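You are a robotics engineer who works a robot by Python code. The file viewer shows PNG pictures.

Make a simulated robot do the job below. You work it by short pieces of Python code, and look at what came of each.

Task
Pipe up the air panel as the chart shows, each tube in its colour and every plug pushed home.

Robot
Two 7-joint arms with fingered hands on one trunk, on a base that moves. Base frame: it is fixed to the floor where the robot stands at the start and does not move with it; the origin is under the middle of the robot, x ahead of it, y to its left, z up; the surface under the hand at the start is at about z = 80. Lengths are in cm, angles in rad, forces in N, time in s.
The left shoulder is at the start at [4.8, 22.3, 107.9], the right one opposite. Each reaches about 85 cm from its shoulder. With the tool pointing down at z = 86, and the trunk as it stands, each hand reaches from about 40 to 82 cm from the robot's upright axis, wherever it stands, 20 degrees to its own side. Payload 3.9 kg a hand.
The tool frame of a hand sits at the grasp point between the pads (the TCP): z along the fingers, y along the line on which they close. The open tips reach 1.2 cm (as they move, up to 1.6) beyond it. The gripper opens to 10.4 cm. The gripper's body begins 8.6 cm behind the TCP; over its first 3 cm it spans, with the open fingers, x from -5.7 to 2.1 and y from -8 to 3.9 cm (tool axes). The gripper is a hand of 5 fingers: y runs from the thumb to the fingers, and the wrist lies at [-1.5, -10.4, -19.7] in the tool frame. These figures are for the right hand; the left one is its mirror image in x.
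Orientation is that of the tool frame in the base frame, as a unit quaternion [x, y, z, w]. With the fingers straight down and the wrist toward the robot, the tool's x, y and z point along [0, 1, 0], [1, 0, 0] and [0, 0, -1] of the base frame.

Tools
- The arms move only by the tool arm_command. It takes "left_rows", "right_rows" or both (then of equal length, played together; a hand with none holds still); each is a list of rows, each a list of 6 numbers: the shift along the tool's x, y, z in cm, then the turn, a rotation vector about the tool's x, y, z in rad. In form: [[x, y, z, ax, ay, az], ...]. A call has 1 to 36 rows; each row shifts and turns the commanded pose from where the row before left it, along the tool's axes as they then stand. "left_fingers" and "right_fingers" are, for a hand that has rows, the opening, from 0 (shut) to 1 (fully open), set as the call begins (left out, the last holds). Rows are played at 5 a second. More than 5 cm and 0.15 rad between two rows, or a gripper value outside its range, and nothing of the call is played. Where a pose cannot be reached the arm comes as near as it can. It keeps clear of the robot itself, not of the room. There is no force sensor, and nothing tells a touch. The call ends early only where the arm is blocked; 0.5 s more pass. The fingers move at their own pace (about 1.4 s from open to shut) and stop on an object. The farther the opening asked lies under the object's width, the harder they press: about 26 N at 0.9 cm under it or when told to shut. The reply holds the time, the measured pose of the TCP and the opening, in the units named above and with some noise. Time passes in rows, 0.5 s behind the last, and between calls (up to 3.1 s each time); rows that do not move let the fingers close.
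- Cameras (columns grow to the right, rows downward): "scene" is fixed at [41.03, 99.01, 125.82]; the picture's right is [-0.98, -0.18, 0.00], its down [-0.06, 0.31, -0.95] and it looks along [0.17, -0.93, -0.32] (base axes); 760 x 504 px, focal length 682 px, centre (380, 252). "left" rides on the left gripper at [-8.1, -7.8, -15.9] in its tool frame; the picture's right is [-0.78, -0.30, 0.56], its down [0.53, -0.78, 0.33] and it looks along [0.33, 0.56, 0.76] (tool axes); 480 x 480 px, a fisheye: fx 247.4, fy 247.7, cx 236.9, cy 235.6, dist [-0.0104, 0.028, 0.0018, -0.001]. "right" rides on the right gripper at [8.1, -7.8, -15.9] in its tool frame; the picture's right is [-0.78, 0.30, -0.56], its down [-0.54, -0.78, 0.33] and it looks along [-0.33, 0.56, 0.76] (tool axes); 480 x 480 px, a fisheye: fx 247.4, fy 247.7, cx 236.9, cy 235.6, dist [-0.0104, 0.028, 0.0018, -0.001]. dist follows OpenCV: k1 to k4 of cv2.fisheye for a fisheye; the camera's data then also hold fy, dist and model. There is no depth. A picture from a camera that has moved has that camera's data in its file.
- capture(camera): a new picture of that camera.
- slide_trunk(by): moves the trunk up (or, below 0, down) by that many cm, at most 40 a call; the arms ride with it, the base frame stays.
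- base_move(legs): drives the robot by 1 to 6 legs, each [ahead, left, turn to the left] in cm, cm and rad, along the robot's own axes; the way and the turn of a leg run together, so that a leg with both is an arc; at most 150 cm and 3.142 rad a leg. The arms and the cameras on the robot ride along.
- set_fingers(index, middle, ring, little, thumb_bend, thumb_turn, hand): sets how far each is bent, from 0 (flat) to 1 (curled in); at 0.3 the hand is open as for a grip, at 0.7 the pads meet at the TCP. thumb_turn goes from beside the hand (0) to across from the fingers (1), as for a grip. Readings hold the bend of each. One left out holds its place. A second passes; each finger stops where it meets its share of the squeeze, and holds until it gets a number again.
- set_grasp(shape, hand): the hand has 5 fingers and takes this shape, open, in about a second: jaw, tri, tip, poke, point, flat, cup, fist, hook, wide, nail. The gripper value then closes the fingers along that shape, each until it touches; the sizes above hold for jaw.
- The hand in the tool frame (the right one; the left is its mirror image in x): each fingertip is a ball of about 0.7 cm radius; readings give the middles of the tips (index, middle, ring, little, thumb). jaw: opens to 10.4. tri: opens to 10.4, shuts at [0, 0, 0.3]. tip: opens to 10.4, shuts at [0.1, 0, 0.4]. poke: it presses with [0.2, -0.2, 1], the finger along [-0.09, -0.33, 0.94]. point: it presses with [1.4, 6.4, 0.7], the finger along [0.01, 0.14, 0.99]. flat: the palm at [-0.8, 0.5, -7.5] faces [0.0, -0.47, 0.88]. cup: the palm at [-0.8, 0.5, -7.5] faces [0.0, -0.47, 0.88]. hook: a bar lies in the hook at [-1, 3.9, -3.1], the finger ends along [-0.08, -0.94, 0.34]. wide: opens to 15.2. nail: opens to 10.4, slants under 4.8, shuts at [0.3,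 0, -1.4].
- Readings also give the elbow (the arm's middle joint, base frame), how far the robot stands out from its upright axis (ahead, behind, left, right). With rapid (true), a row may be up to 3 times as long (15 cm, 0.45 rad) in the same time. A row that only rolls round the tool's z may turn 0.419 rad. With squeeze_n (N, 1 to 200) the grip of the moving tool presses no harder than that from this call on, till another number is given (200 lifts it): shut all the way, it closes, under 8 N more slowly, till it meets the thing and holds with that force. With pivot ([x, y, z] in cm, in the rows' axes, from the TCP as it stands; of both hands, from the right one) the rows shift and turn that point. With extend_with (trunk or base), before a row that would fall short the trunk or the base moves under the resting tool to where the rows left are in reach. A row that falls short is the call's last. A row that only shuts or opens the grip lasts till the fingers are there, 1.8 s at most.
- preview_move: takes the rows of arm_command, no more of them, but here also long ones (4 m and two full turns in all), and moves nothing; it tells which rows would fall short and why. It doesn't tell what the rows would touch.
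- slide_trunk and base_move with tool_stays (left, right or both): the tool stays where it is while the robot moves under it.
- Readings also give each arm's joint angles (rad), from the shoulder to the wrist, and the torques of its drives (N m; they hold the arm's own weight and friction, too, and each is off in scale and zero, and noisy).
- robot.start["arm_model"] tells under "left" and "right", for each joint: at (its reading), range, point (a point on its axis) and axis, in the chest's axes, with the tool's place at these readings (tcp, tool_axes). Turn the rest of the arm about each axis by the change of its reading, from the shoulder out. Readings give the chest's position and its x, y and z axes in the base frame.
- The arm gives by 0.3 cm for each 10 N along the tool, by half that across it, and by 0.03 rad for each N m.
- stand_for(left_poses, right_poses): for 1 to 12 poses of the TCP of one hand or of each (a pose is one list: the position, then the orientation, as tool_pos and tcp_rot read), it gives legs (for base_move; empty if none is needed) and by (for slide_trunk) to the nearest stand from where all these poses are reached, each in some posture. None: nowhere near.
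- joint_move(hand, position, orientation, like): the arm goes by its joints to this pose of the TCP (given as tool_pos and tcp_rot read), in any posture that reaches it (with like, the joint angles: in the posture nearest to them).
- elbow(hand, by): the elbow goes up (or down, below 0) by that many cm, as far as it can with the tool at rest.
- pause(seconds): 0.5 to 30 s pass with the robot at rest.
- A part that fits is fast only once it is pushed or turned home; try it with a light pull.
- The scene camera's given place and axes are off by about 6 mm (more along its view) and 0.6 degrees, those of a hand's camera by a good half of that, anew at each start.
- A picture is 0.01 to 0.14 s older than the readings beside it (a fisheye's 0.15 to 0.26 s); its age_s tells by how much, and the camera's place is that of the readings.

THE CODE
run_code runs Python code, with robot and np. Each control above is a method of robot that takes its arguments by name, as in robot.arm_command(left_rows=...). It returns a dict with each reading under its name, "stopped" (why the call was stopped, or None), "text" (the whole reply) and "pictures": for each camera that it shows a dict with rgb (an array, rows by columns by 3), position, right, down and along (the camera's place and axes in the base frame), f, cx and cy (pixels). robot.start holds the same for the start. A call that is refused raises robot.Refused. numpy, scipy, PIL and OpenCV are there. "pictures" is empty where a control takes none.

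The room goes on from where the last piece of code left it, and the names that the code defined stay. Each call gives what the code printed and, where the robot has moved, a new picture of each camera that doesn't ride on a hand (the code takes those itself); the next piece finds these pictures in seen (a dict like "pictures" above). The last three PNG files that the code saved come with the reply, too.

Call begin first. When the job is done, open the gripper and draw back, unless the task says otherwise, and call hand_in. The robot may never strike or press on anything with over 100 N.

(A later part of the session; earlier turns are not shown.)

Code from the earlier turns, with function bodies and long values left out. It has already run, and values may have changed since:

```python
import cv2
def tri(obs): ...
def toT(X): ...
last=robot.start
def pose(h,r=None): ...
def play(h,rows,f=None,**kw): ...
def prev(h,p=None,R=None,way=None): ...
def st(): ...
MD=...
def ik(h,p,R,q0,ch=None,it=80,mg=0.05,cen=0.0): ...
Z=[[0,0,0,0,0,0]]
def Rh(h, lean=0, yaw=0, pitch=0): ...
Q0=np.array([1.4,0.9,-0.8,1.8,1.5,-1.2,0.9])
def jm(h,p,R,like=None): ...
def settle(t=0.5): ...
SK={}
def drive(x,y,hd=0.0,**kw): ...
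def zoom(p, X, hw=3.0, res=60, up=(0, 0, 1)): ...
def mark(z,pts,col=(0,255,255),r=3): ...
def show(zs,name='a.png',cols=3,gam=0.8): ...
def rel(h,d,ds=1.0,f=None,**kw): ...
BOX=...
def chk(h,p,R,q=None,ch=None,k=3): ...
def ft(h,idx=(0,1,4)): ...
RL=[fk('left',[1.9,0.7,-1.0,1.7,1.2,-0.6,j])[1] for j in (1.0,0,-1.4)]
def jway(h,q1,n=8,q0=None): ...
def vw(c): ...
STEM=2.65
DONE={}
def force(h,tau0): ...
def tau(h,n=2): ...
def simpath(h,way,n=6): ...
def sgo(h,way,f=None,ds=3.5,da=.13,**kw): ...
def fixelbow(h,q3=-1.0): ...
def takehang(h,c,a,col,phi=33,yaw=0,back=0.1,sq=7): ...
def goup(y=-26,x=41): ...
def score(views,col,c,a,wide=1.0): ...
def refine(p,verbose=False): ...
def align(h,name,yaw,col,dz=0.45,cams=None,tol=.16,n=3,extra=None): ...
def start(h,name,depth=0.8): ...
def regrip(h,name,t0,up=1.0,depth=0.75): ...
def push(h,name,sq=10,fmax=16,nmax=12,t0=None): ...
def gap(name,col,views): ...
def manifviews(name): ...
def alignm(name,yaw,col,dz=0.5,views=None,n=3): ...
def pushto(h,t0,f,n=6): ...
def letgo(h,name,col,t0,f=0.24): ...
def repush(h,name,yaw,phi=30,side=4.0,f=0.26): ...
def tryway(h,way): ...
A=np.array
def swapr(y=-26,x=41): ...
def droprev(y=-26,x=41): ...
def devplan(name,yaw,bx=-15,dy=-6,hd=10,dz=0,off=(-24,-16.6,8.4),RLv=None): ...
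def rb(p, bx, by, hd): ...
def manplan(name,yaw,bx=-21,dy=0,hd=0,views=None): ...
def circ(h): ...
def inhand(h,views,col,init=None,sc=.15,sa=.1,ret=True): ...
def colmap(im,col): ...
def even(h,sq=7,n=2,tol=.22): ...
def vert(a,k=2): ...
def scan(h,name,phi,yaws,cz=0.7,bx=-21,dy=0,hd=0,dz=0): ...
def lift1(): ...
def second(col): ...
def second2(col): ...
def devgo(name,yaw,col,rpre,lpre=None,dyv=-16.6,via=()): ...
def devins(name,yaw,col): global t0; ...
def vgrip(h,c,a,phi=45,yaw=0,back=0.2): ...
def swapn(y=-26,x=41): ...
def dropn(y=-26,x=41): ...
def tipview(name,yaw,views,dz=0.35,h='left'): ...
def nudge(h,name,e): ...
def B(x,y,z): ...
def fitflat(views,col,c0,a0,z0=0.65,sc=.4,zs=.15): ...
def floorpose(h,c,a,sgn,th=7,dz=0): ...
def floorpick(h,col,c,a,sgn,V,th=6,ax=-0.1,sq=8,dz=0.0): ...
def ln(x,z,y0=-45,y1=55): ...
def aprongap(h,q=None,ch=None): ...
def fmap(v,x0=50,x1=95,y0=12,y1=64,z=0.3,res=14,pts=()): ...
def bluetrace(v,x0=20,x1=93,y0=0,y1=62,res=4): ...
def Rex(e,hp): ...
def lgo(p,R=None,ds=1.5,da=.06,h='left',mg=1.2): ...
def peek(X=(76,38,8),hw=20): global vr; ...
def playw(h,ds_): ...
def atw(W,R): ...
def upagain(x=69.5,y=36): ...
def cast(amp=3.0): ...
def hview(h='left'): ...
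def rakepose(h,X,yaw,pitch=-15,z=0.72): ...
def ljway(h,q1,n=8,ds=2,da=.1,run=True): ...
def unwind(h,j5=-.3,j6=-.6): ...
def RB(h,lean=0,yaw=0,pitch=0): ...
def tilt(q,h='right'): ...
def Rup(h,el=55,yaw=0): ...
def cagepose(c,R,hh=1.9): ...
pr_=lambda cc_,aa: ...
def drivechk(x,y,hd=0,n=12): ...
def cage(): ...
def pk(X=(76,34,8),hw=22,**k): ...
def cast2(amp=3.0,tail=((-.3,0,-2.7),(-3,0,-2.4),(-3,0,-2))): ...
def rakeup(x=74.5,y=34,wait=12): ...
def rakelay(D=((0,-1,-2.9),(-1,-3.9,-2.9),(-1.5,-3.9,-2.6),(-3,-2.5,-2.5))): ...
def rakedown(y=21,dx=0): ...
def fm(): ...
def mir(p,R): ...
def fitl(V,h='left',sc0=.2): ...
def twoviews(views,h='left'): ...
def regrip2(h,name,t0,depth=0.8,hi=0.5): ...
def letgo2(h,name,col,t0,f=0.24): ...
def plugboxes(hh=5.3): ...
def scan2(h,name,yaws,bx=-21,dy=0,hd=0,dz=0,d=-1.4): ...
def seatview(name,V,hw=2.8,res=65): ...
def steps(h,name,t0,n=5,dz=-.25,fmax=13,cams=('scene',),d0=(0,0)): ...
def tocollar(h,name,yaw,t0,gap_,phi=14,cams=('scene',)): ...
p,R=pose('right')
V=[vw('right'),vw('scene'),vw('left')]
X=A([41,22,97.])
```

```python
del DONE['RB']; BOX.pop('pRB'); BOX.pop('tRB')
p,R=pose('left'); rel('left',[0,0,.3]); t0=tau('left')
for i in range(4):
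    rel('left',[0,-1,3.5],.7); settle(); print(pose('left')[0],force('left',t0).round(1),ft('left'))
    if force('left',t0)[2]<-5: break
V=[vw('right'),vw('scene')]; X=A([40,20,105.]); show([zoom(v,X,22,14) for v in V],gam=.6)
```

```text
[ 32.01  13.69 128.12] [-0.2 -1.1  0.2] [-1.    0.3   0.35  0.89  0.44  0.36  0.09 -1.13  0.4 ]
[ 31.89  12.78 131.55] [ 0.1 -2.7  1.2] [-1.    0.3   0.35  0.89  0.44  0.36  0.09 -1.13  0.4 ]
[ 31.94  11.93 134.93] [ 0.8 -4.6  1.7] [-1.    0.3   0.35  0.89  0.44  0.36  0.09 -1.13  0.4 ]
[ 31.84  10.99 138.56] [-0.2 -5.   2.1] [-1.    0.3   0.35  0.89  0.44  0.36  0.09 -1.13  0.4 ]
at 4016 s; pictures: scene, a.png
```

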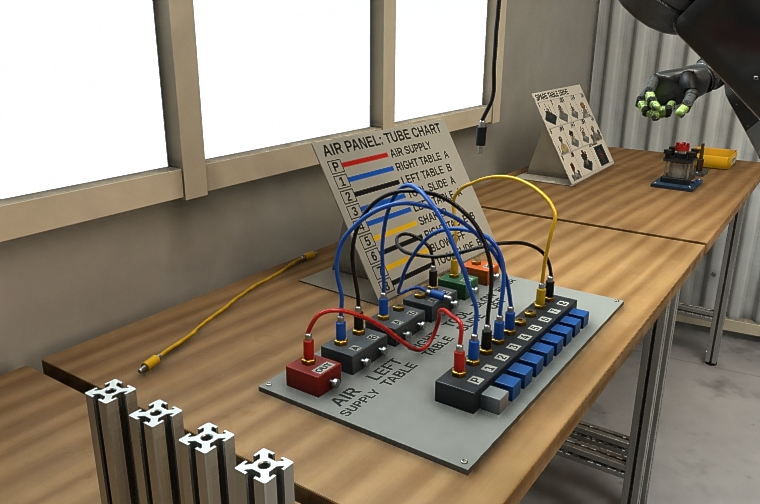

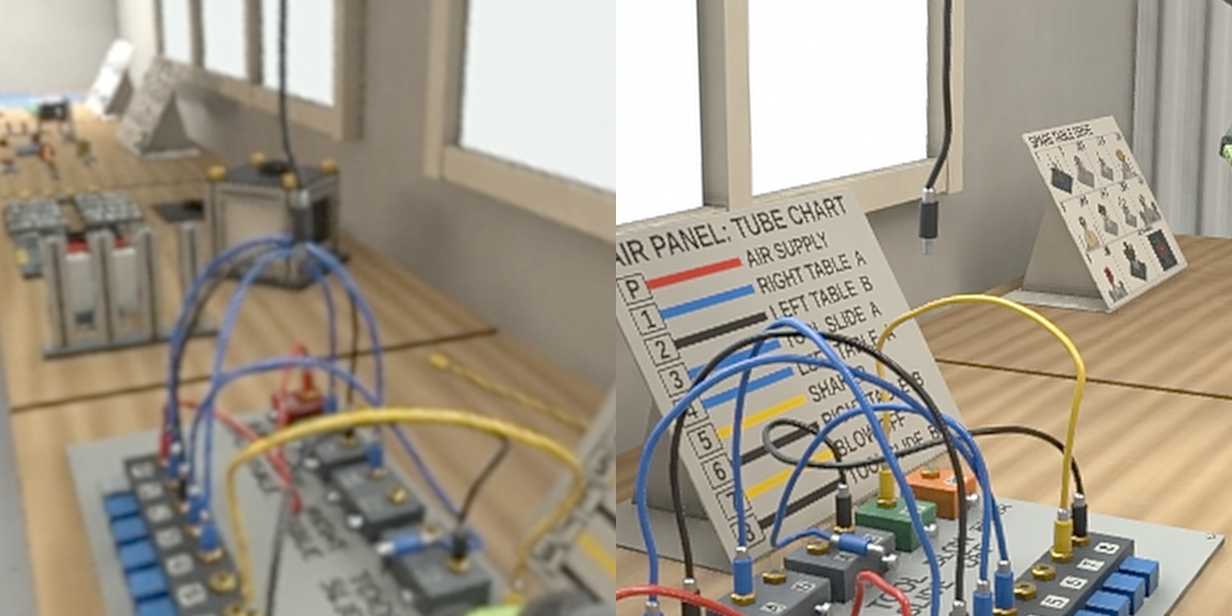

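```python
def best(h,name,extra,phi,hi,depth,yaws):
    D0=dict(DONE); B0=dict(BOX)
    for n in extra: DONE[n]='x'
    plugboxes(); s=1 if h=='right' else -1; out=[]
    for yw in yaws:
        R=Rh(h,phi,yw); a=R.T@A([0,0,-1.]); P=SK[name]+[0,0,-depth]-R@(A([0,-.1,.38])+(hi+STEM)*a)
        L=[x for x in chk(h,P,R,k=60) if x[1][0] in 'pt' and x[1] not in ('plate','table','posts')]; out.append((yw,)+L[0])
    DONE.clear(); DONE.update(D0); BOX.clear(); BOX.update(B0); return out
for ph,hi,dp in ((27,.6,.55),(14,2.0,1.45),(35,0,.85)):
    print(ph,hi,dp)
    print(' R RB|TA',best('right','RB',['TA'],ph,hi,dp,(-30,-15,0,15,30,45)))
    print(' R TA|RB',best('right','TA',['RB'],ph,hi,dp,(-30,-15,0,15,30,45)))
    print(' L TA|RB',best('left','TA',['RB'],ph,hi,dp,(-45,-30,-15,0,15,30)))
    print(' L 1|P  ',best('left','1',[],ph,hi,dp,(-25,)))
```

```text
27 0.6 0.55
 R RB|TA [(-30, -0.1, 'tTA', 'rPIP'), (-15, -0.1, 'tTA', 'lPIP'), (0, -0.5, 'tTA', 'lDIP'), (15, 0.6, 'tTA', 'lDIP'), (30, 2.1, 'tTA', 'lDIP'), (45, 1.9, 'pRA', 'iDIP')]
 R TA|RB [(-30, 0.1, 'tTB', 'rPIP'), (-15, 0.1, 'tTB', 'rDIP'), (0, -0.7, 'tTB', 'rDIP'), (15, 0.1, 'tTB', 'rDIP'), (30, 1.2, 'tTB', 'rDIP'), (45, 0.8, 'tTB', 'tIP')]
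 L TA|RB [(-45, 1.9, 'pTB', 'iDIP'), (-30, 2.3, 'tRB', 'lDIP'), (-15, 0.8, 'tRB', 'lDIP'), (0, -0.5, 'tRB', 'lDIP'), (15, 0.2, 'tRB', 'lPIP'), (30, -0.2, 'tRB', 'lPIP')]
 L 1|P   [(-25, 1.0, 'tP', 'rDIP')]
14 2.0 1.45
 R RB|TA [(-30, 0.9, 'tTA', 'lPIP'), (-15, 1.1, 'tTA', 'lPIP'), (0, 1.4, 'tTA', 'lDIP'), (15, 1.7, 'tTA', 'lDIP'), (30, 2.4, 'pRA', 'iDIP'), (45, 1.8, 'pRA', 'iDIP')]
 R TA|RB [(-30, 0.6, 'tTB', 'rPIP'), (-15, 1.0, 'tTB', 'rDIP'), (0, 0.8, 'tTB', 'rDIP'), (15, 1.0, 'tTB', 'rDIP'), (30, 1.6, 'tTB', 'rDIP'), (45, 1.3, 'tTB', 'tIP')]
 L TA|RB [(-45, 1.8, 'pTB', 'iDIP'), (-30, 2.4, 'pTB', 'iDIP'), (-15, 1.8, 'tRB', 'lDIP'), (0, 1.4, 'tRB', 'lDIP'), (15, 1.2, 'tRB', 'lPIP'), (30, 0.9, 'tRB', 'lPIP')]
 L 1|P   [(-25, 1.1, 't1', 'mDIP')]
35 0 0.85
 R RB|TA [(-30, -0.6, 'pTA', 'rPIP'), (-15, -0.4, 'pTA', 'lPIP'), (0, -0.9, 'tTA', 'lDIP'), (15, 0.3, 'pTA', 'lDIP'), (30, 1.5, 'tTA', 'tMCP'), (45, 0.7, 'tTA', 'tMCP')]
 R TA|RB [(-30, 0.0, 'pTB', 'rPIP'), (-15, 0.0, 'pTB', 'rDIP'), (0, -0.6, 'tTB', 'rDIP'), (15, 0.0, 'pTB', 'rDIP'), (30, 0.9, 'pTB', 'tIP'), (45, 0.0, 'tTB', 'tMCP')]
 L TA|RB [(-45, 0.6, 'tRB', 'tMCP'), (-30, 1.4, 'tRB', 'tMCP'), (-15, 0.5, 'pRB', 'lDIP'), (0, -0.8, 'tRB', 'lDIP'), (15, -0.2, 'pRB', 'lPIP'), (30, -0.6, 'pRB', 'rPIP')]
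 L 1|P   [(-25, 0.7, 'pP', 'mDIP')]
at 4016 s; pictures: none, as the robot has not moved
```

```python
sgo('left',(A([18,32,138.]),Rh('left',35,-20,5)),ds=1.5,da=.06); print(ft('left'))
sgo('right',(A([30,4,118.]),Rh('right',40,30,0)),ds=2.5); settle(2)
V=[vw('right'),vw('scene'),vw('left')]; X=A([43,23,94.]); ZZ=[zoom(v,X,15,22,up=(0,0,1) if i<2 else (1,0,0)) for i,v in enumerate(V)]; show(ZZ,gam=.6,cols=2)
```

```text
[-1.    0.3   0.35  0.89  0.44  0.36  0.09 -1.13  0.4 ]
at 4027 s; pictures: scene, a.png
```

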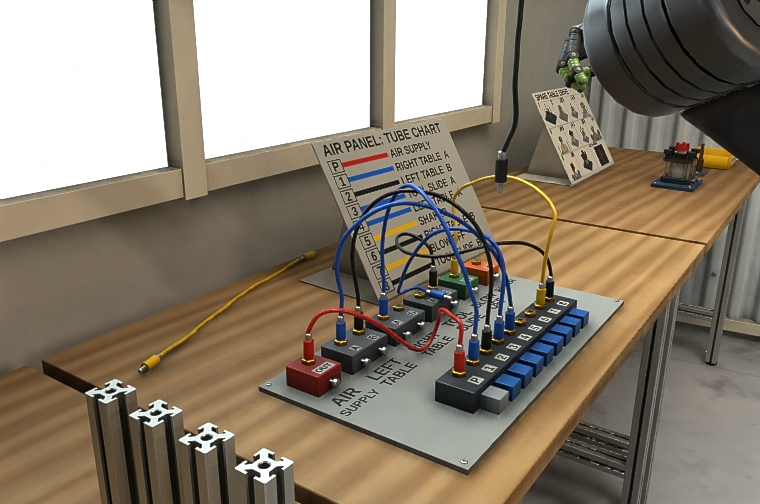

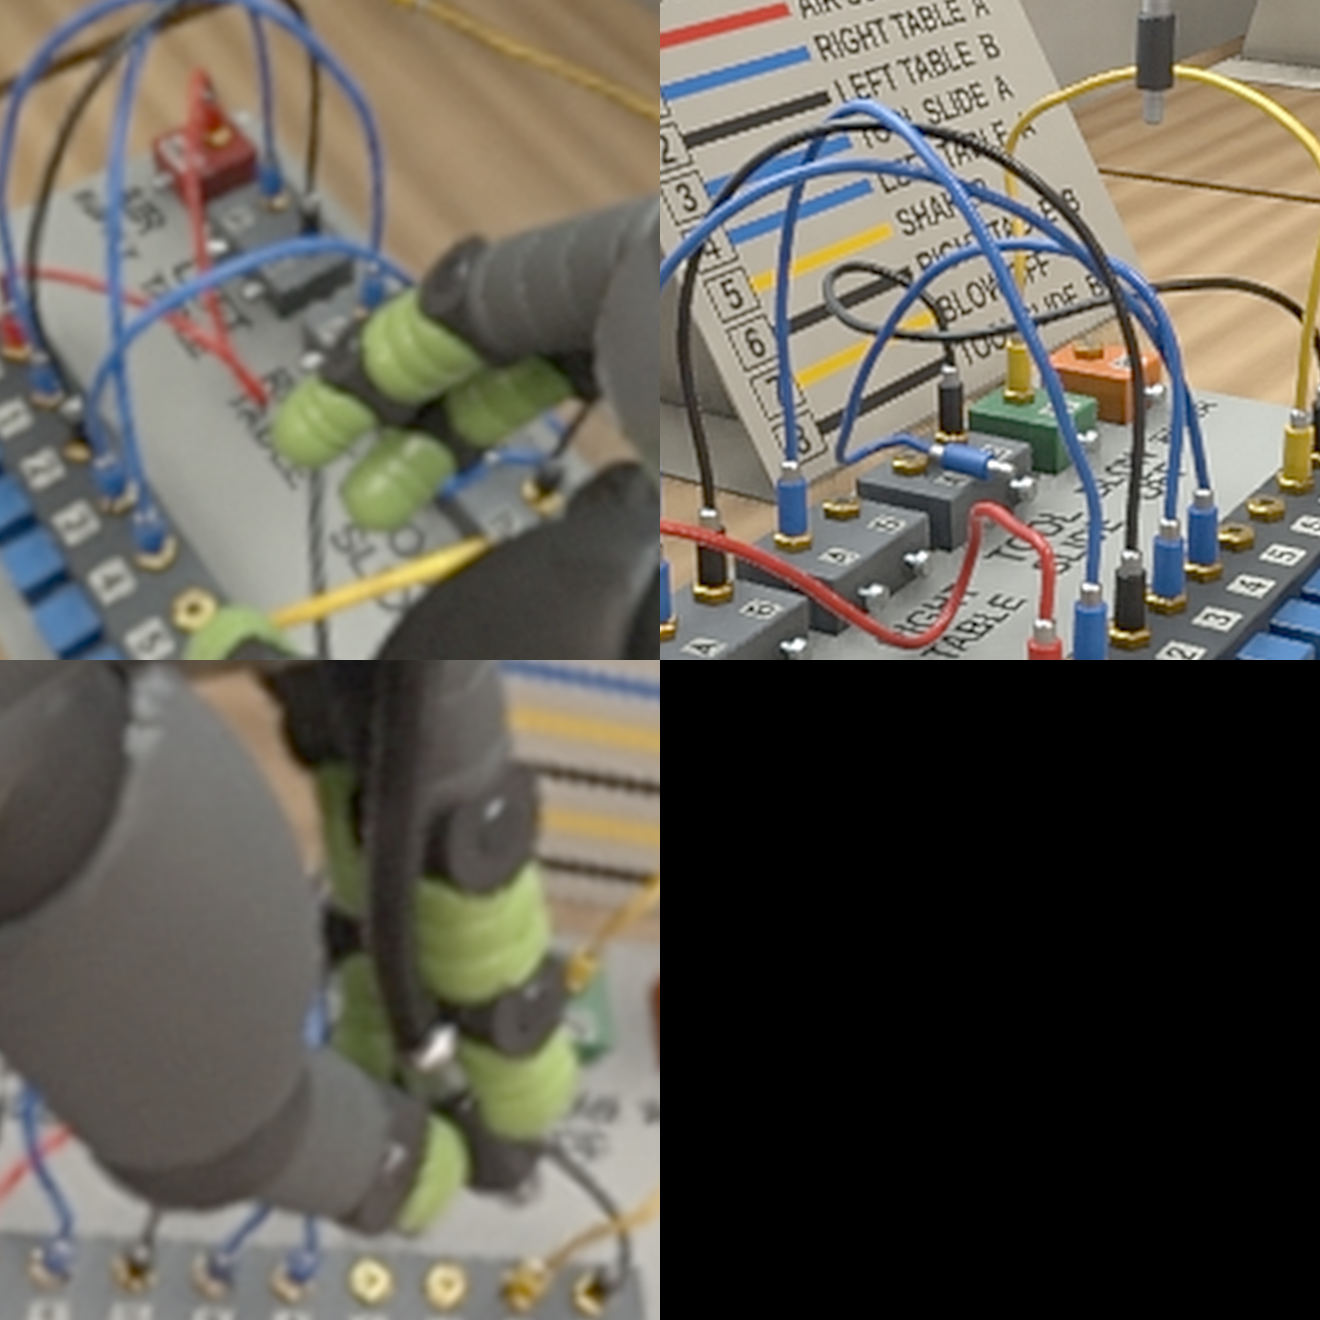

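```python
def curve3(z1,p1,z2,p2):
    p2=A(p2,float); t=np.linspace(0,len(p2)-1,200); P2=np.c_[np.interp(t,np.arange(len(p2)),p2[:,0]),np.interp(t,np.arange(len(p2)),p2[:,1])]; out=[]
    for u in p1:
        r=[tri([(z1,u),(z2,w)]) for w in P2]; i=np.argmin([x[1].sum() for x in r]); out.append(r[i][0]); print(u,P2[i].round(),r[i][0].round(1),r[i][1].round(2))
    return A(out)
C3=curve3(ZZ[0],[(130,335),(160,305),(200,280),(260,255),(320,243),(370,255),(410,275)],ZZ[1],A([(1170,330),(1150,290),(1120,262),(1080,250),(1030,245),(980,252),(940,270),(905,300),(875,350),(852,410),(843,455)])-[660,0])
C4=curve3(ZZ[0],[(125,400),(118,300),(117,200),(125,100),(145,35)],ZZ[1],A([(1200,480),(1185,380),(1160,310),(1100,255),(1020,210),(940,178),(860,165),(780,180),(700,225)])-[660,0])
```

```text
(130, 335) [485. 286.] [34.4 24.8 97.9] [0.01 0.01]
(160, 305) [454. 260.] [35.9 24.8 98.8] [0.01 0.01]
(200, 280) [412. 249.] [37.8 24.9 99. ] [0.02 0.02]
(260, 255) [354. 247.] [40.7 24.9 98.7] [0.02 0.02]
(320, 243) [201. 386.] [46.2 28.8 92.5] [0. 0.]
(370, 255) [241. 307.] [46.5 25.  95.1] [0. 0.]
(410, 275) [246. 300.] [47.5 23.1 94.8] [0.04 0.04]
(125, 400) [515. 352.] [33.3 24.1 94.9] [0.01 0.01]
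(118, 300) [466. 278.] [34.6 26.2 98.6] [0. 0.]
(117, 200) [397. 231.] [ 36.4  29.  101.1] [0. 0.]
(125, 100) [313. 191.] [ 38.6  32.  103.1] [0.03 0.03]
(145, 35) [236. 171.] [ 40.9  34.1 104.1] [0. 0.]
at 4027 s; pictures: none, as the robot has not moved
```

```python
sgo('left',(A([12,40,138.]),Rh('left',35,-15,5)),ds=1.5,da=.06)
Rg=Rh('right',10,72); G3=A([42.3,24.9,98.3])
tryway('right',[(A([38,18,114.]),Rh('right',20,55)),(G3+[0,0,8],Rg),(G3-[0,0,1.5],Rg)])
play('right',Z,0.35); sgo('right',[(A([38,18,114.]),Rh('right',20,55)),(G3+[0,0,7],Rg)],ds=2); sgo('right',(G3+[0,0,1.5],Rg),ds=1); settle()
V=[vw('right'),vw('scene')]; show([mark(zoom(V[0],G3,8,35,up=Rg[:,1]),list(C3[[2,3,5]])),zoom(V[1],G3,8,35)],gam=.6); print(ft('left'))
```

```text
[ 38.  18. 114.] [-0.78  2.52  1.19  1.36  2.48 -1.12 -0.07] x [-0.77  0.54  0.34] err 0.00 margin 0.05
[ 42.3  24.9 106.3] [-1.1   2.52  1.46  1.44  2.18 -1.03 -0.27] x [-0.94  0.3   0.17] err 4.43 margin 0.05
[42.3 24.9 96.8] [-1.1   2.52  1.22  1.52  2.25 -0.79 -0.37] x [-0.94  0.3   0.17] err 4.40 margin 0.05
(9.4, 'tRA', 'iDIP', [42.3, 24.9, 96.8]) right hand would fall short: row 2, 3 (row 2: joint 2 at its end (1 is at the shoulder); short by 7.6 cm and 0.244 rad; another posture of the arm reaches the last pose; with extend_with the robot loo
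Traceback (most recent call last):
  File "code346", line 4, in <module>
    play('right',Z,0.35); sgo('right',[(A([38,18,114.]),Rh('right',20,55)),(G3+[0,0,7],Rg)],ds=2); sgo('right',(G3+[0,0,1.5],Rg),ds=1); settle()
                          ~~~^^^^^^^^^^^^^^^^^^^^^^^^^^^^^^^^^^^^^^^^^^^^^^^^^^^^^^^^^^^^^^^^^^^^
  File "code62", line 24, in sgo
    if w[0]<0 or gp[0]<1.5 or 'every' not in tx: raise RuntimeError('not moved: %s %s %s'%(w,gp,tx[:250]))
                                                 ^^^^^^^^^^^^^^^^^^^^^^^^^^^^^^^^^^^^^^^^^^^^^^^^^^^^^^^^^
RuntimeError: not moved: (16.7, 'tRA', 'iDIP', [42.3, 24.9, 105.3]) (29.5, 'iDIP', 'cam') right hand would fall short: row 2 (row 2: joint 1, 2 at its end (1 is at the shoulder); short by 8.1 cm and 0.244 rad; another posture of the arm reaches the last pose; with extend_with the robot looks for a place from which the rows are in reach)
r
at 4034 s; pictures: scene
```

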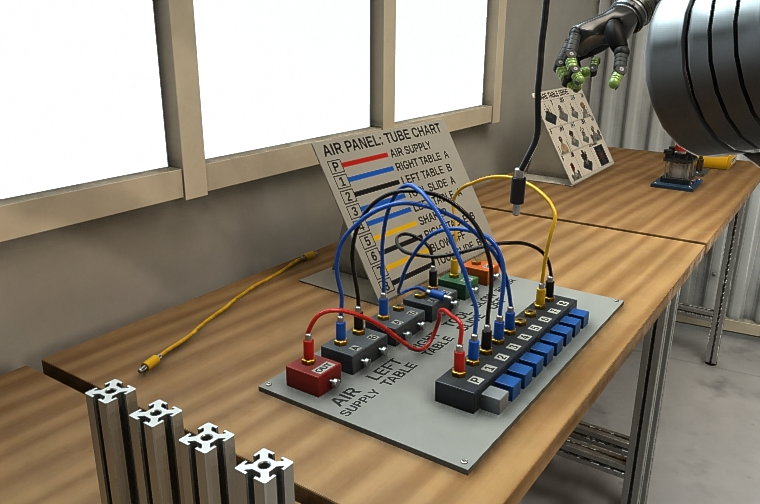

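```python
st(); qg,n=ik('right',G3+[0,0,7],Rg,Q0,cen=.5); print(qg,n)
P1,R1=A([33,6,118.]),Rh('right',25,55); q1,n=ik('right',P1,R1,qg,cen=.3); print(q1,n)
w=jway('right',q1,8); print([x[0].round() for x in w])
r=jm('right',P1,R1,like=q1); print(r.get('stopped'),A(last['right_joint angles']))
sgo('right',[(A([39,19,113.]),Rh('right',15,65)),(G3+[0,0,7],Rg)],ds=2); sgo('right',(G3+[0,0,1.5],Rg),ds=1); settle()
V=[vw('right'),vw('scene')]; show([mark(zoom(V[0],G3,8,35,up=Rg[:,1]),list(C3[[2,3,5]])),zoom(V[1],G3,8,35)],gam=.6); print(ft('left'))
```

```text
left [ 11.83  40.05 138.06] x [ 0.21  0.79 -0.58] y [ 0.98 -0.21  0.07] z [-0.07 -0.58 -0.81] w 0.02 q [ 2.33  0.81 -0.8   1.53  2.09 -1.8   1.06] elb [ -0.33  66.9  125.17]
right [ 29.89   3.91 118.19] x [-0.38  0.66  0.64] y [0.87 0.5  0.  ] z [-0.32  0.56 -0.77] w 3.6 q [-0.13  2.06  0.62  1.77  2.66 -1.02  0.26] elb [  2.81 -29.48 125.09]
base [-14.84  18.92] 9.4 trunk [-21.5, 17.7] t 4033.9
[ 1.69  0.34 -1.03  1.13  1.68 -1.48 -0.23] 1.0803067242445052e-12
[ 1.82  0.86 -0.9   1.46  2.04 -1.69  0.19] 1.658610433884283e-10
[array([ 30.,  -3., 119.]), array([ 30.,  -8., 119.]), array([ 30., -11., 117.]), array([ 31., -10., 115.]), array([ 32.,  -7., 114.]), array([ 33.,  -3., 114.]), array([ 33.,   2., 116.]), array([ 33.,   6., 118.])]
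None [-0.5   2.27  0.96  1.46  2.67 -1.29 -0.18]
Traceback (most recent call last):
  File "code347", line 5, in <module>
    sgo('right',[(A([39,19,113.]),Rh('right',15,65)),(G3+[0,0,7],Rg)],ds=2); sgo('right',(G3+[0,0,1.5],Rg),ds=1); settle()
    ~~~^^^^^^^^^^^^^^^^^^^^^^^^^^^^^^^^^^^^^^^^^^^^^^^^^^^^^^^^^^^^^^^^^^^^
  File "code62", line 24, in sgo
    if w[0]<0 or gp[0]<1.5 or 'every' not in tx: raise RuntimeError('not moved: %s %s %s'%(w,gp,tx[:250]))
                                                 ^^^^^^^^^^^^^^^^^^^^^^^^^^^^^^^^^^^^^^^^^^^^^^^^^^^^^^^^^
RuntimeError: not moved: (16.7, 'tRA', 'iDIP', [42.3, 24.9, 105.3]) (29.6, 'iDIP', 'cam') right hand would fall short: row 2 (row 2: joint 2 at its end (1 is at the shoulder); short by 10.5 cm and 0.157 rad; another posture of the arm reaches the last pose; with extend_with the robot looks for a place from which the rows are in reach)
rig
at 4039 s; pictures: scene
```

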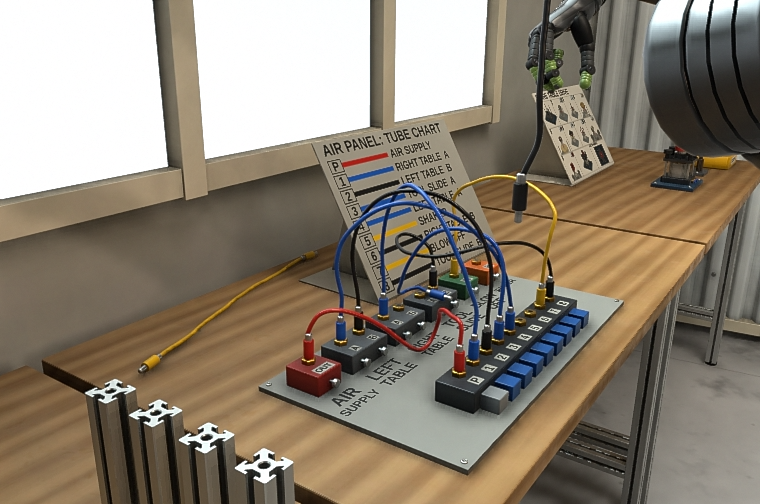

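```python
sgo('right',(A([30,-12,116.]),Rh('right',40,25,5)),ds=2.5); print(A(last['right_joint angles']))
P1,R1=A([38,-14,108.]),Rh('right',40,15,10); q1,n=ik('right',P1,R1,Q0,cen=.5); print(q1)
r=jm('right',P1,R1,like=q1); print(r.get('stopped'),A(last['right_joint angles']),toT(last['right_elbow']))
tryway('right',[(A([38,0,118.]),Rh('right',30,40,5)),(A([39,19,113.]),Rh('right',15,65)),(G3+[0,0,7],Rg),(G3-[0,0,1.5],Rg)])
```

```text
[-0.18  1.62  0.89  1.63  2.3  -1.4   0.27]
[ 1.01  1.58 -0.55  1.64  2.17 -1.04  0.23]
None [-0.28  1.57  0.73  1.65  2.15 -1.04  0.23] [ -0.32 -34.64 110.32]
[ 38.   0. 118.] [-0.48  2.15  0.86  1.4   2.63 -1.18 -0.1 ] x [-0.56  0.66  0.5 ] err 0.00 margin 0.23
[ 39.  19. 113.] [-1.09  2.52  1.65  1.27  2.14 -1.32 -0.1 ] x [-0.88  0.41  0.26] err 1.90 margin 0.05
[ 42.3  24.9 105.3] [-1.1   2.52  1.42  1.45  2.19 -0.99 -0.29] x [-0.94  0.3   0.17] err 4.44 margin 0.05
[42.3 24.9 96.8] [-1.1   2.52  1.2   1.52  2.26 -0.78 -0.38] x [-0.94  0.3   0.17] err 4.60 margin 0.05
(9.4, 'tRA', 'iDIP', [42.3, 24.9, 96.8]) every row is in reach
right fingertips at the last pose, as now bent (base frame): [[50.1, 7.1, 96.6], [51.4, 5.9, 96.3], [51.1, 1.8, 101.9], [51.9, 0.7, 102.2], [47.3, 2.8, 96.5]]
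at 4048 s; pictures: scene
```

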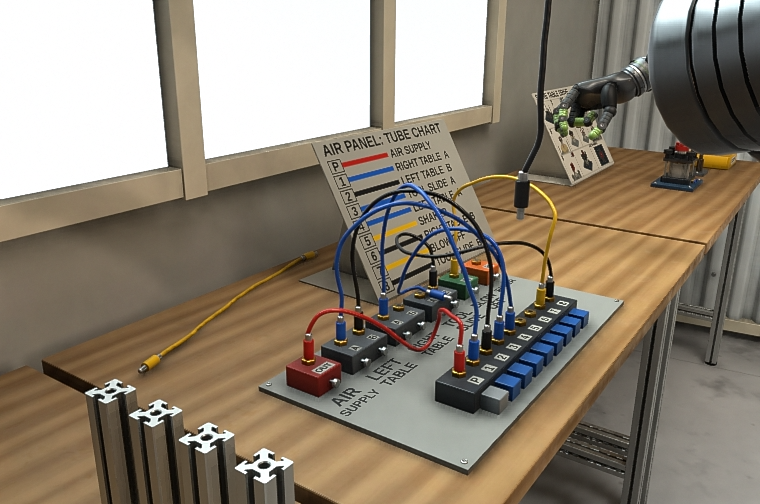

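```python
P1,R1=A([42,-6,116.]),Rh('right',40,20,15); q1,n=ik('right',P1,R1,A([1.4,.7,-.8,1.3,1.3,-1.2,.7]),cen=.1); print(q1,n)
w=jway('right',q1,8); print([x[0].round() for x in w])
r=jm('right',P1,R1,like=q1); print(r.get('stopped'),A(last['right_joint angles']),toT(last['right_elbow']))
tryway('right',[(A([39,8,118.]),Rh('right',25,45,5)),(A([40,19,113.]),Rh('right',15,65)),(G3+[0,0,7],Rg),(G3-[0,0,1.5],Rg)])
```

```text
[ 1.33  1.18 -0.5   1.58  1.76 -1.29  0.52] 2.5134618235834875e-10
[array([ 38., -15., 109.]), array([ 38., -16., 109.]), array([ 38., -15., 109.]), array([ 39., -14., 110.]), array([ 40., -13., 110.]), array([ 41., -11., 112.]), array([ 42.,  -8., 114.]), array([ 42.,  -6., 116.])]
None [ 1.35  1.19 -0.53  1.59  1.77 -1.27  0.54] [ 10.38 -30.08 107.58]
[ 39.   8. 118.] [ 1.69  0.75 -0.71  1.4   1.74 -1.65  0.29] x [-0.64  0.64  0.42] err 0.00 margin 0.36
[ 40.  19. 113.] [ 1.72  0.44 -0.84  1.21  1.68 -1.67 -0.04] x [-0.88  0.41  0.26] err 0.00 margin 0.33
[ 42.3  24.9 105.3] [ 1.62  0.31 -0.92  1.14  1.58 -1.54 -0.23] x [-0.94  0.3   0.17] err 0.03 margin 0.47
[42.3 24.9 96.8] [ 1.46  0.36 -0.95  1.24  1.53 -1.42 -0.26] x [-0.94  0.3   0.17] err 0.02 margin 0.58
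(9.4, 'tRA', 'iDIP', [42.3, 24.9, 96.8]) every row is in reach
right fingertips at the last pose, as now bent (base frame): [[49.8, 7.2, 96.7], [51.1, 6.0, 96.4], [50.8, 1.8, 102.0], [51.6, 0.8, 102.3], [47.0, 2.8, 96.6]]
at 4053 s; pictures: scene
```

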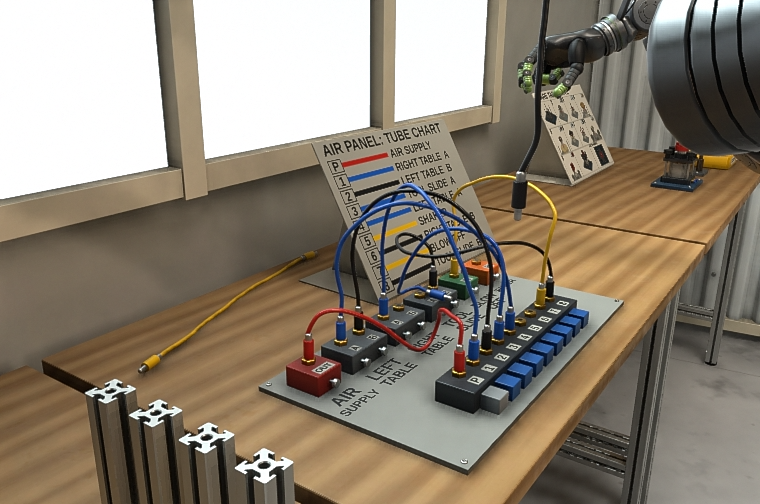

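```python
sgo('right',[(A([39,8,118.]),Rh('right',25,45,5)),(A([40,19,113.]),Rh('right',15,65)),(G3+[0,0,7],Rg)],ds=2); sgo('right',(G3+[0,0,1.5],Rg),ds=1); settle()
V=[vw('right'),vw('scene')]; show([mark(zoom(V[0],G3,8,35,up=Rg[:,1]),list(C3[[2,3,5]])),zoom(V[1],G3,8,35)],gam=.6); print(ft('left'))
```

```text
[-1.    0.3   0.35  0.91  0.36  0.37  0.21 -1.11  0.43]
at 4061 s; pictures: scene, a.png
```

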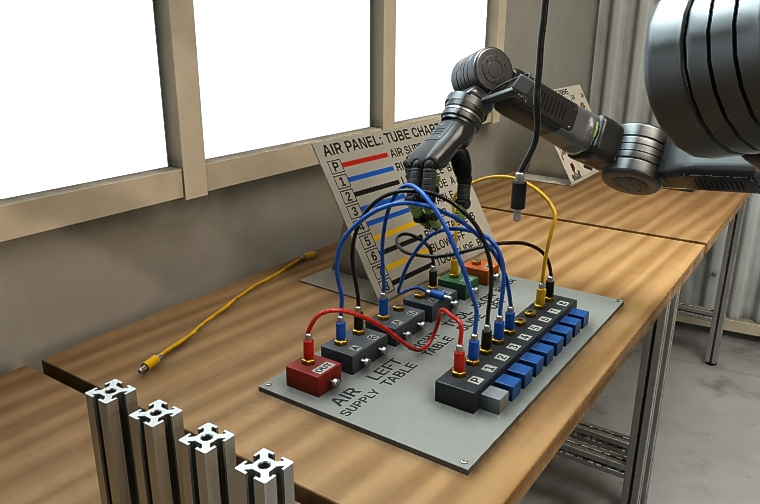

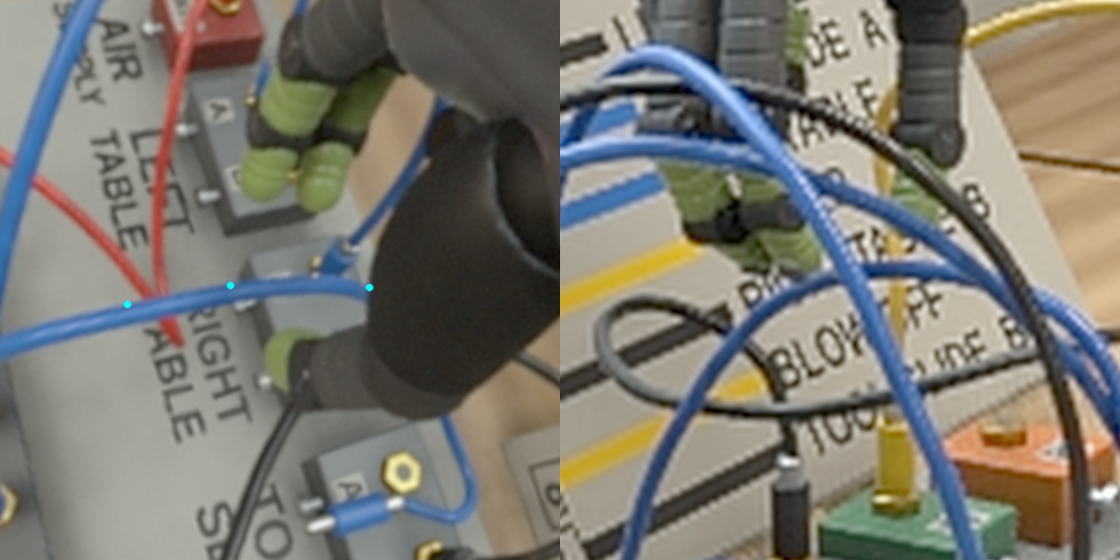

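```python
sgo('right',(G3-[0,0,1.5],Rg),ds=.7); play('right',Z,0.0,squeeze_n=6); settle(); print(ft('right'))
zs=[zoom(vw('right'),G3,8,30,up=Rg[:,1])]
rel('right',[0,0,.4]); t0=tau('right')
for i in range(3):
    rel('right',[0,0,3.5],.6); settle(); F=force('right',t0); print(pose('right')[0],F.round(1),ft('right')); zs.append(zoom(vw('scene'),A([46,22,96.]),16,15))
    if F[2]<-4: break
show(zs,gam=.6,cols=2)
```

```text
[ 0.87  0.11  0.42 -0.95  0.25  0.35  0.01 -0.61  0.28]
[ 42.19  24.94 100.64] [-4.  -0.3 -2.3] [ 0.87  0.11  0.42 -0.95  0.25  0.35  0.09 -0.6   0.3 ]
[ 42.11  24.9  103.98] [-5.6 -0.4 -5. ] [ 0.89  0.23  0.37 -0.95  0.25  0.35  0.09 -0.6   0.3 ]
at 4071 s; pictures: scene, a.png
```

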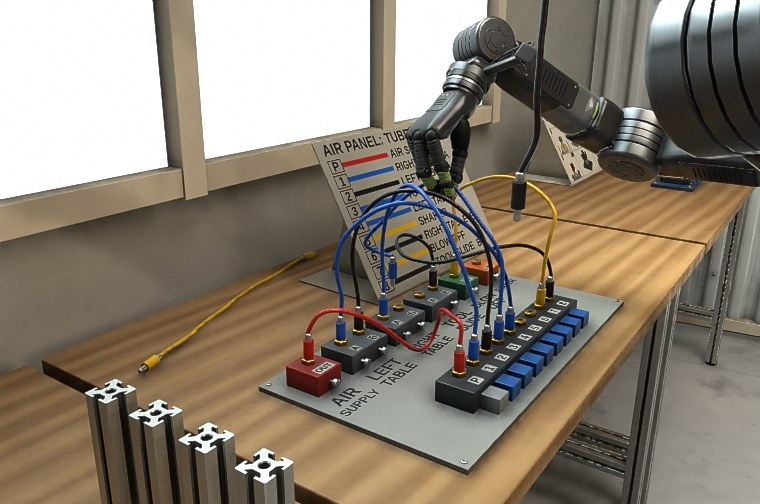

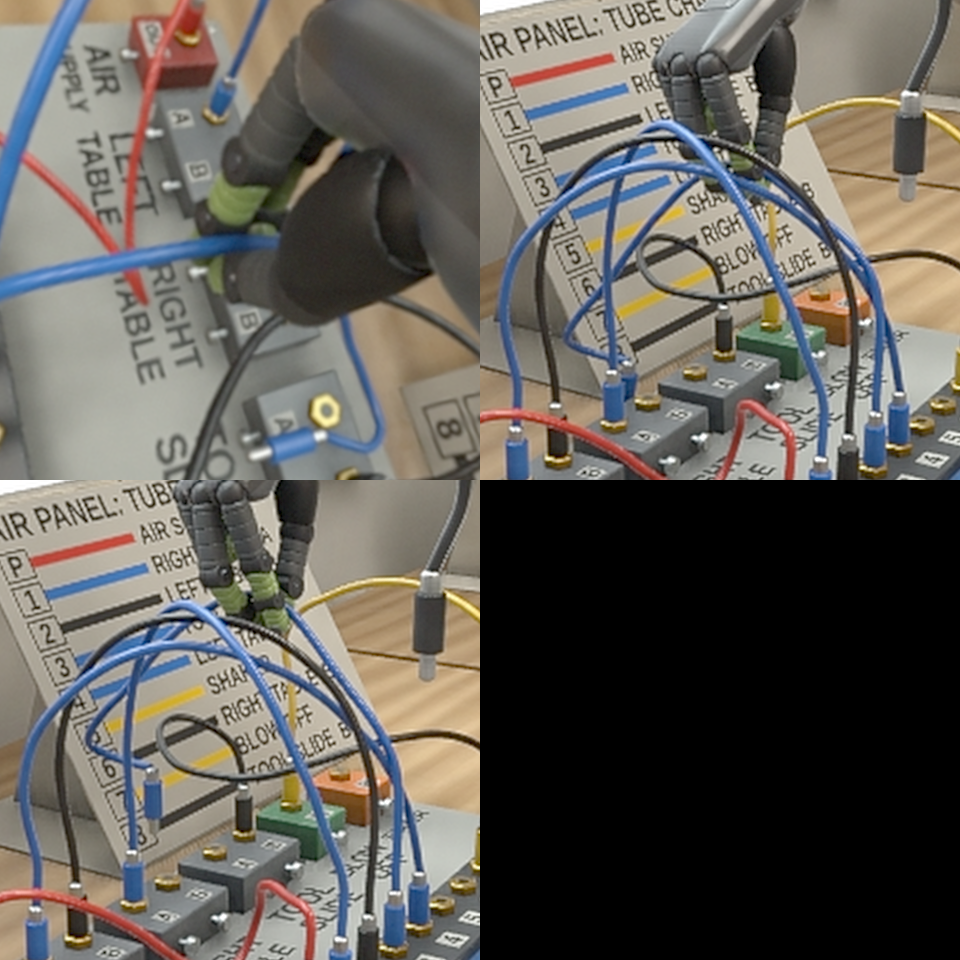

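```python
zs=[]
for w in [(A([39,22,112.]),Rh('right',10,65)),(A([30,19,117.]),Rh('right',12,45)),(A([20,18,113.]),Rh('right',15,15))]:
    sgo('right',w,ds=.9,da=.05); settle(); zs.append(zoom(vw('scene'),A([34,22,102.]),22,11))
zs.append(dict(rgb=cv2.resize(vw('right')['rgb'],(484,484)))); show(zs,gam=.6,cols=2); print(ft('right'),ft('left'))
```

```text
[ 1.16  0.62  0.52 -0.94  0.1   0.26  0.02 -0.74  0.33] [-1.    0.3   0.35  0.91  0.36  0.37  0.15 -1.    0.39]
at 4083 s; pictures: scene, a.png
```

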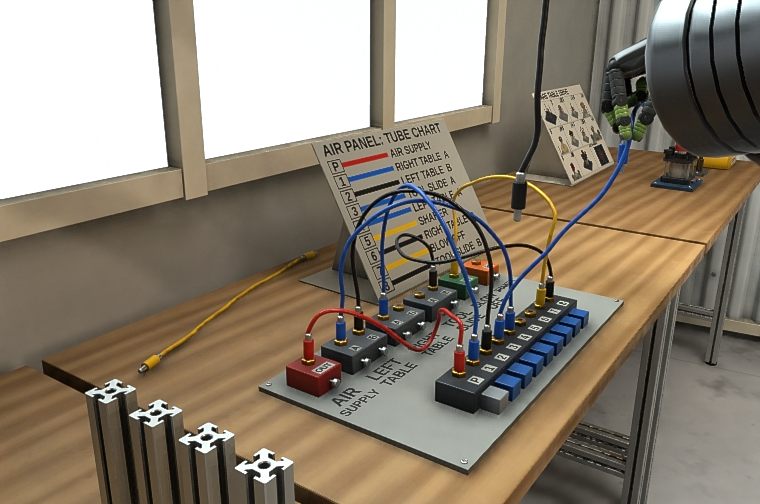

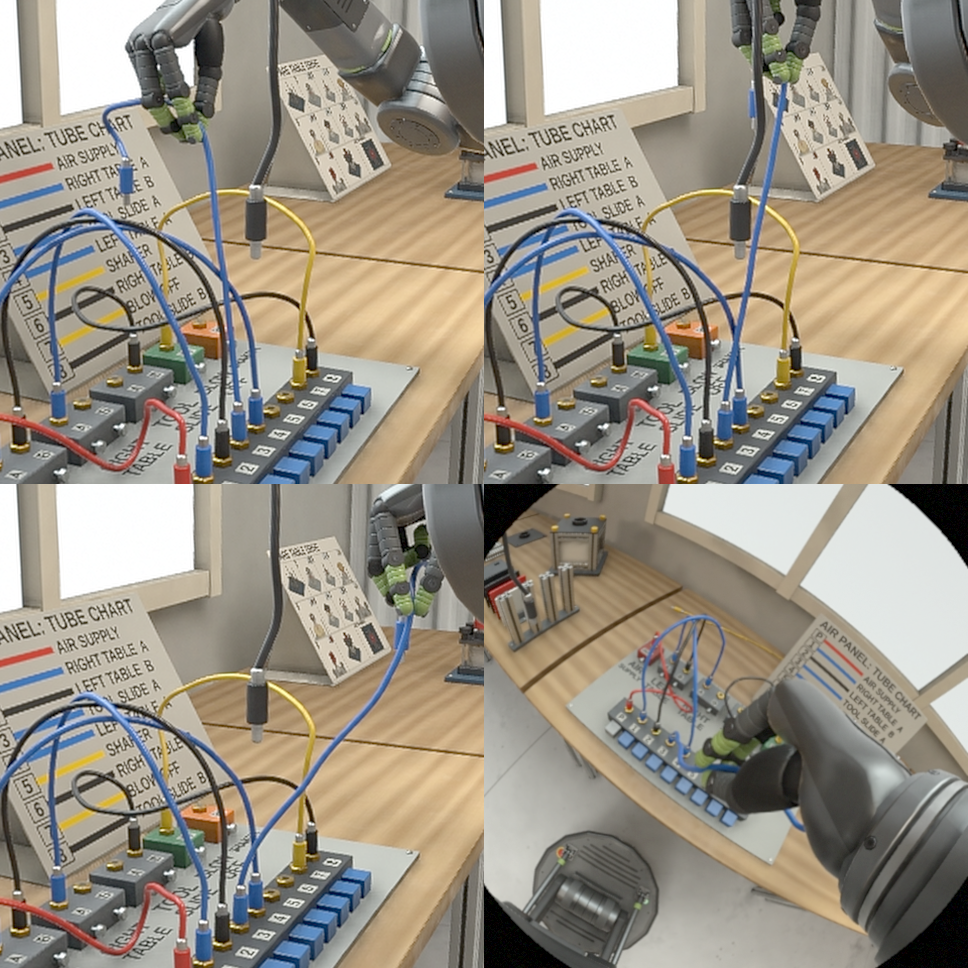

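```python
r=drive(-36,24,0,tool_stays='right'); print(r.get('stopped'),ft('left'))
for w in [(A([12,22,100.]),Rh('right',15,-10)),(A([7,26,88.]),Rh('right',15,-25))]:
    sgo('right',w,ds=.9,da=.05); settle(); print(ft('right'))
play('right',Z,0.6); settle(1.5); sgo('right',(A([4,18,102.]),Rh('right',30,-10)),ds=1); settle(2)
vr=vw('right'); vl=vw('left'); show([dict(rgb=vr['rgb']),dict(rgb=vl['rgb'])],gam=.7); st()
```

```text
None [-1.    0.3   0.35  0.91  0.36  0.37  0.15 -1.    0.39]
[ 1.13  0.41  0.53 -0.94  0.1   0.26 -0.02 -0.72  0.28]
[ 1.13  0.41  0.53 -0.94  0.1   0.26 -0.16 -0.7   0.31]
left [ -6.15  40.64 138.01] x [ 0.34  0.75 -0.58] y [ 0.93 -0.37  0.07] z [-0.16 -0.56 -0.81] w 0.02 q [ 2.33  0.81 -0.8   1.52  2.09 -1.8   1.06] elb [-14.17  68.74 124.77]
right [  3.9   18.06 101.93] x [0.15 0.85 0.51] y [ 0.98 -0.18  0.01] z [ 0.1   0.5  -0.86] w 6.31 q [ 1.71  0.81 -1.22  2.43  1.1  -1.49  1.95] elb [ -8.42 -20.56 110.96]
base [-36.34  24.06] -0.2 trunk [-21.3, 17.8] t 4108.0
at 4108 s; pictures: scene, a.png
```

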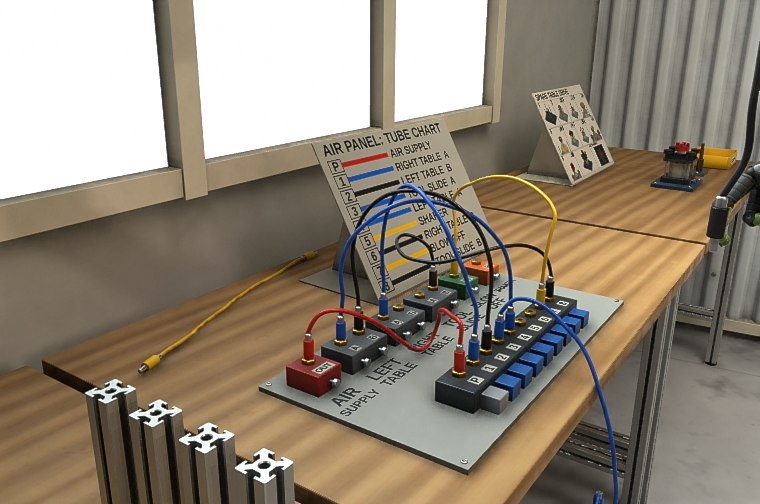

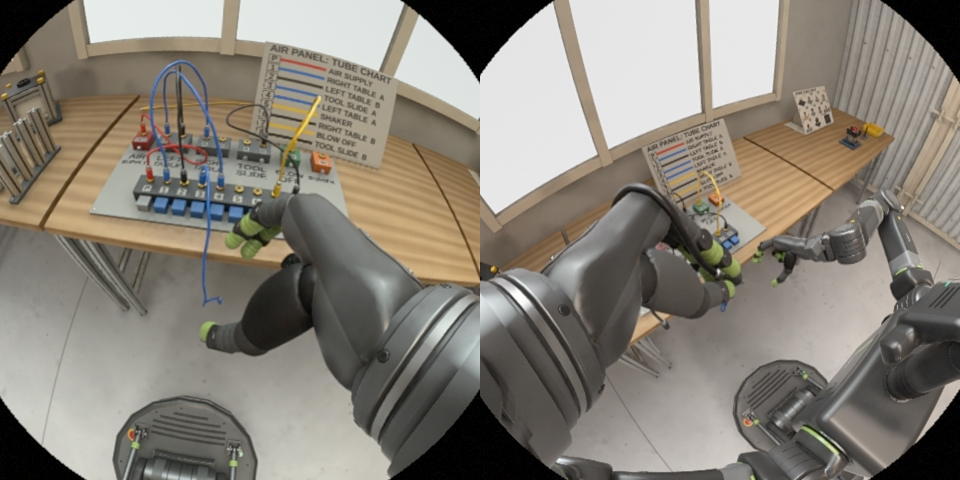

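```python
play('right',Z,0.36); sgo('right',(B(50,-22,104),Rh('right',45,10,3)))
drive(-36,-20,0); drive(-17.3,-20,0); print(ft('left'))
sgo('left',(A([36,-6,134.]),Rh('left',45,0,10)),ds=1.5,da=.06); print(fixelbow('left'))
q1,n=ik('left',A([46,-17,145.]),RL[2],A([2.63,.44,-2.07,1.31,.09,.09,.39]),cen=.1); print(q1,n)
w=jway('left',q1,10)
for p_,R_ in w: print(p_,R_[:,2],R_[:,0])
print(simpath('left',w)[-1][2],prev('left',way=w)[:60])
vr=vw('right'); show([dict(rgb=vw('left')['rgb']),dict(rgb=vr['rgb'])],gam=.7)
```

```text
[-1.    0.3   0.35  0.91  0.36  0.37  0.15 -1.    0.39]
[ 2.13  0.72 -0.98  1.43  1.56 -1.43  1.2 ]
[ 2.64  0.44 -2.08  1.31 -0.06  0.08  0.54] 3.0078704374151137e-09
[ 39.34  -6.03 136.02] [ 0.37 -0.61 -0.7 ] [ 0.1   0.77 -0.63]
[ 42.45  -6.18 138.21] [ 0.55 -0.49 -0.67] [ 0.17  0.86 -0.49]
[ 44.68  -6.48 140.75] [ 0.71 -0.36 -0.61] [ 0.23  0.93 -0.29]
[ 46.04  -7.17 143.38] [ 0.84 -0.23 -0.5 ] [ 0.24  0.97 -0.05]
[ 46.63  -8.4  145.79] [ 0.93 -0.12 -0.35] [0.2  0.96 0.21]
[ 46.65 -10.16 147.62] [ 0.98 -0.04 -0.19] [0.13 0.87 0.48]
[ 46.34 -12.27 148.57] [ 1.   -0.   -0.02] [0.02 0.71 0.71]
[ 45.99 -14.41 148.44] [ 0.99 -0.01  0.14] [-0.11  0.47  0.88]
[ 45.82 -16.14 147.2 ] [ 0.96 -0.07  0.25] [-0.24  0.18  0.95]
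[ 46. -17. 145.] [ 0.94 -0.14  0.32] [-0.34 -0.13  0.93]
[ 2.69  0.41 -2.18  1.31  0.66  0.1  -0.11] every row is in reach
left fingertips at the last pose, as n
at 4122 s; pictures: scene, a.png
```

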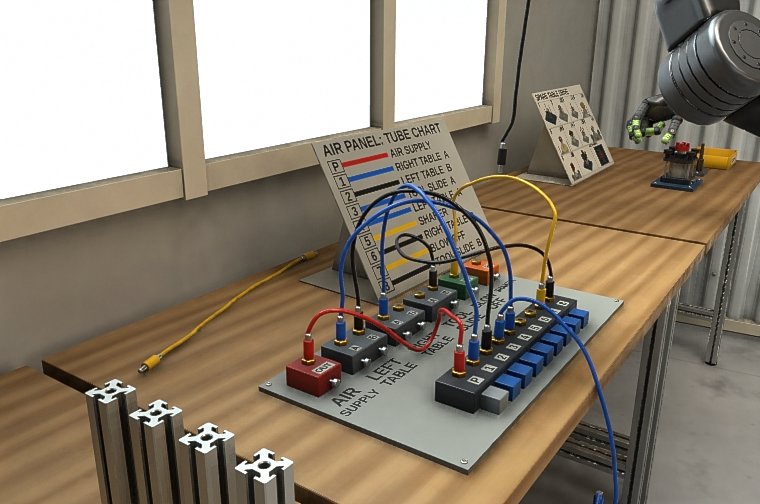

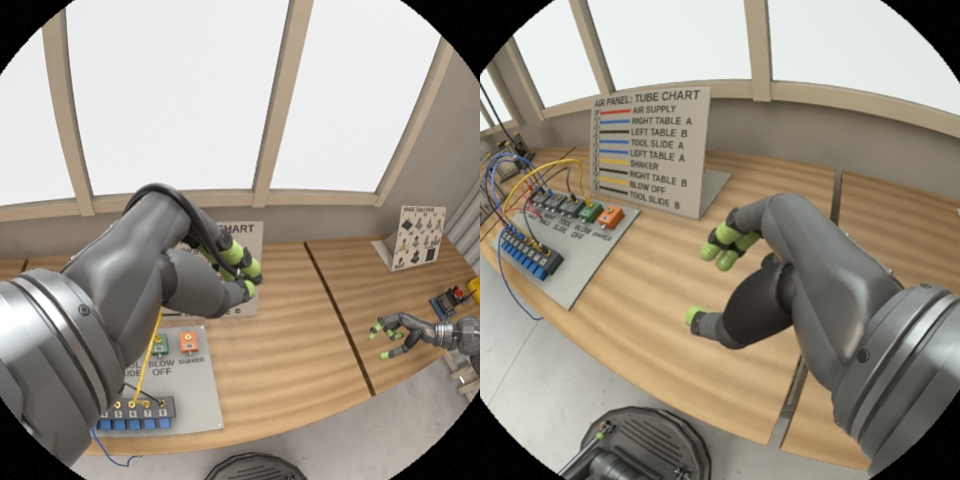

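```python
sgo('right',(A([32,-52,104.]),Rh('right',45,0,3)))
sgo('left',(A([36,-22,135.]),Rh('left',45,0,10)),ds=1.2,da=.06)
q1,n=ik('left',A([46,-22,145.]),RL[2],A([2.63,.44,-2.07,1.31,.4,.09,.1]),cen=.1)
w=jway('left',q1,10); sgo('left',w,ds=1.2,da=.05); settle(3); print(ft('left'),A(last['left_joint angles']))
pl,Rl=pose('left'); vl=vw('left'); vr=vw('right'); show([dict(rgb=vl['rgb']),zoom(vl,pl,5,48,up=Rl[:,1]),dict(rgb=vr['rgb'])],gam=.6)
```

```text
[-1.    0.3   0.35  0.91  0.36  0.37  0.15 -0.99  0.25] [ 2.68  0.3  -2.16  1.26  0.88  0.05 -0.28]
at 4147 s; pictures: scene, a.png
```

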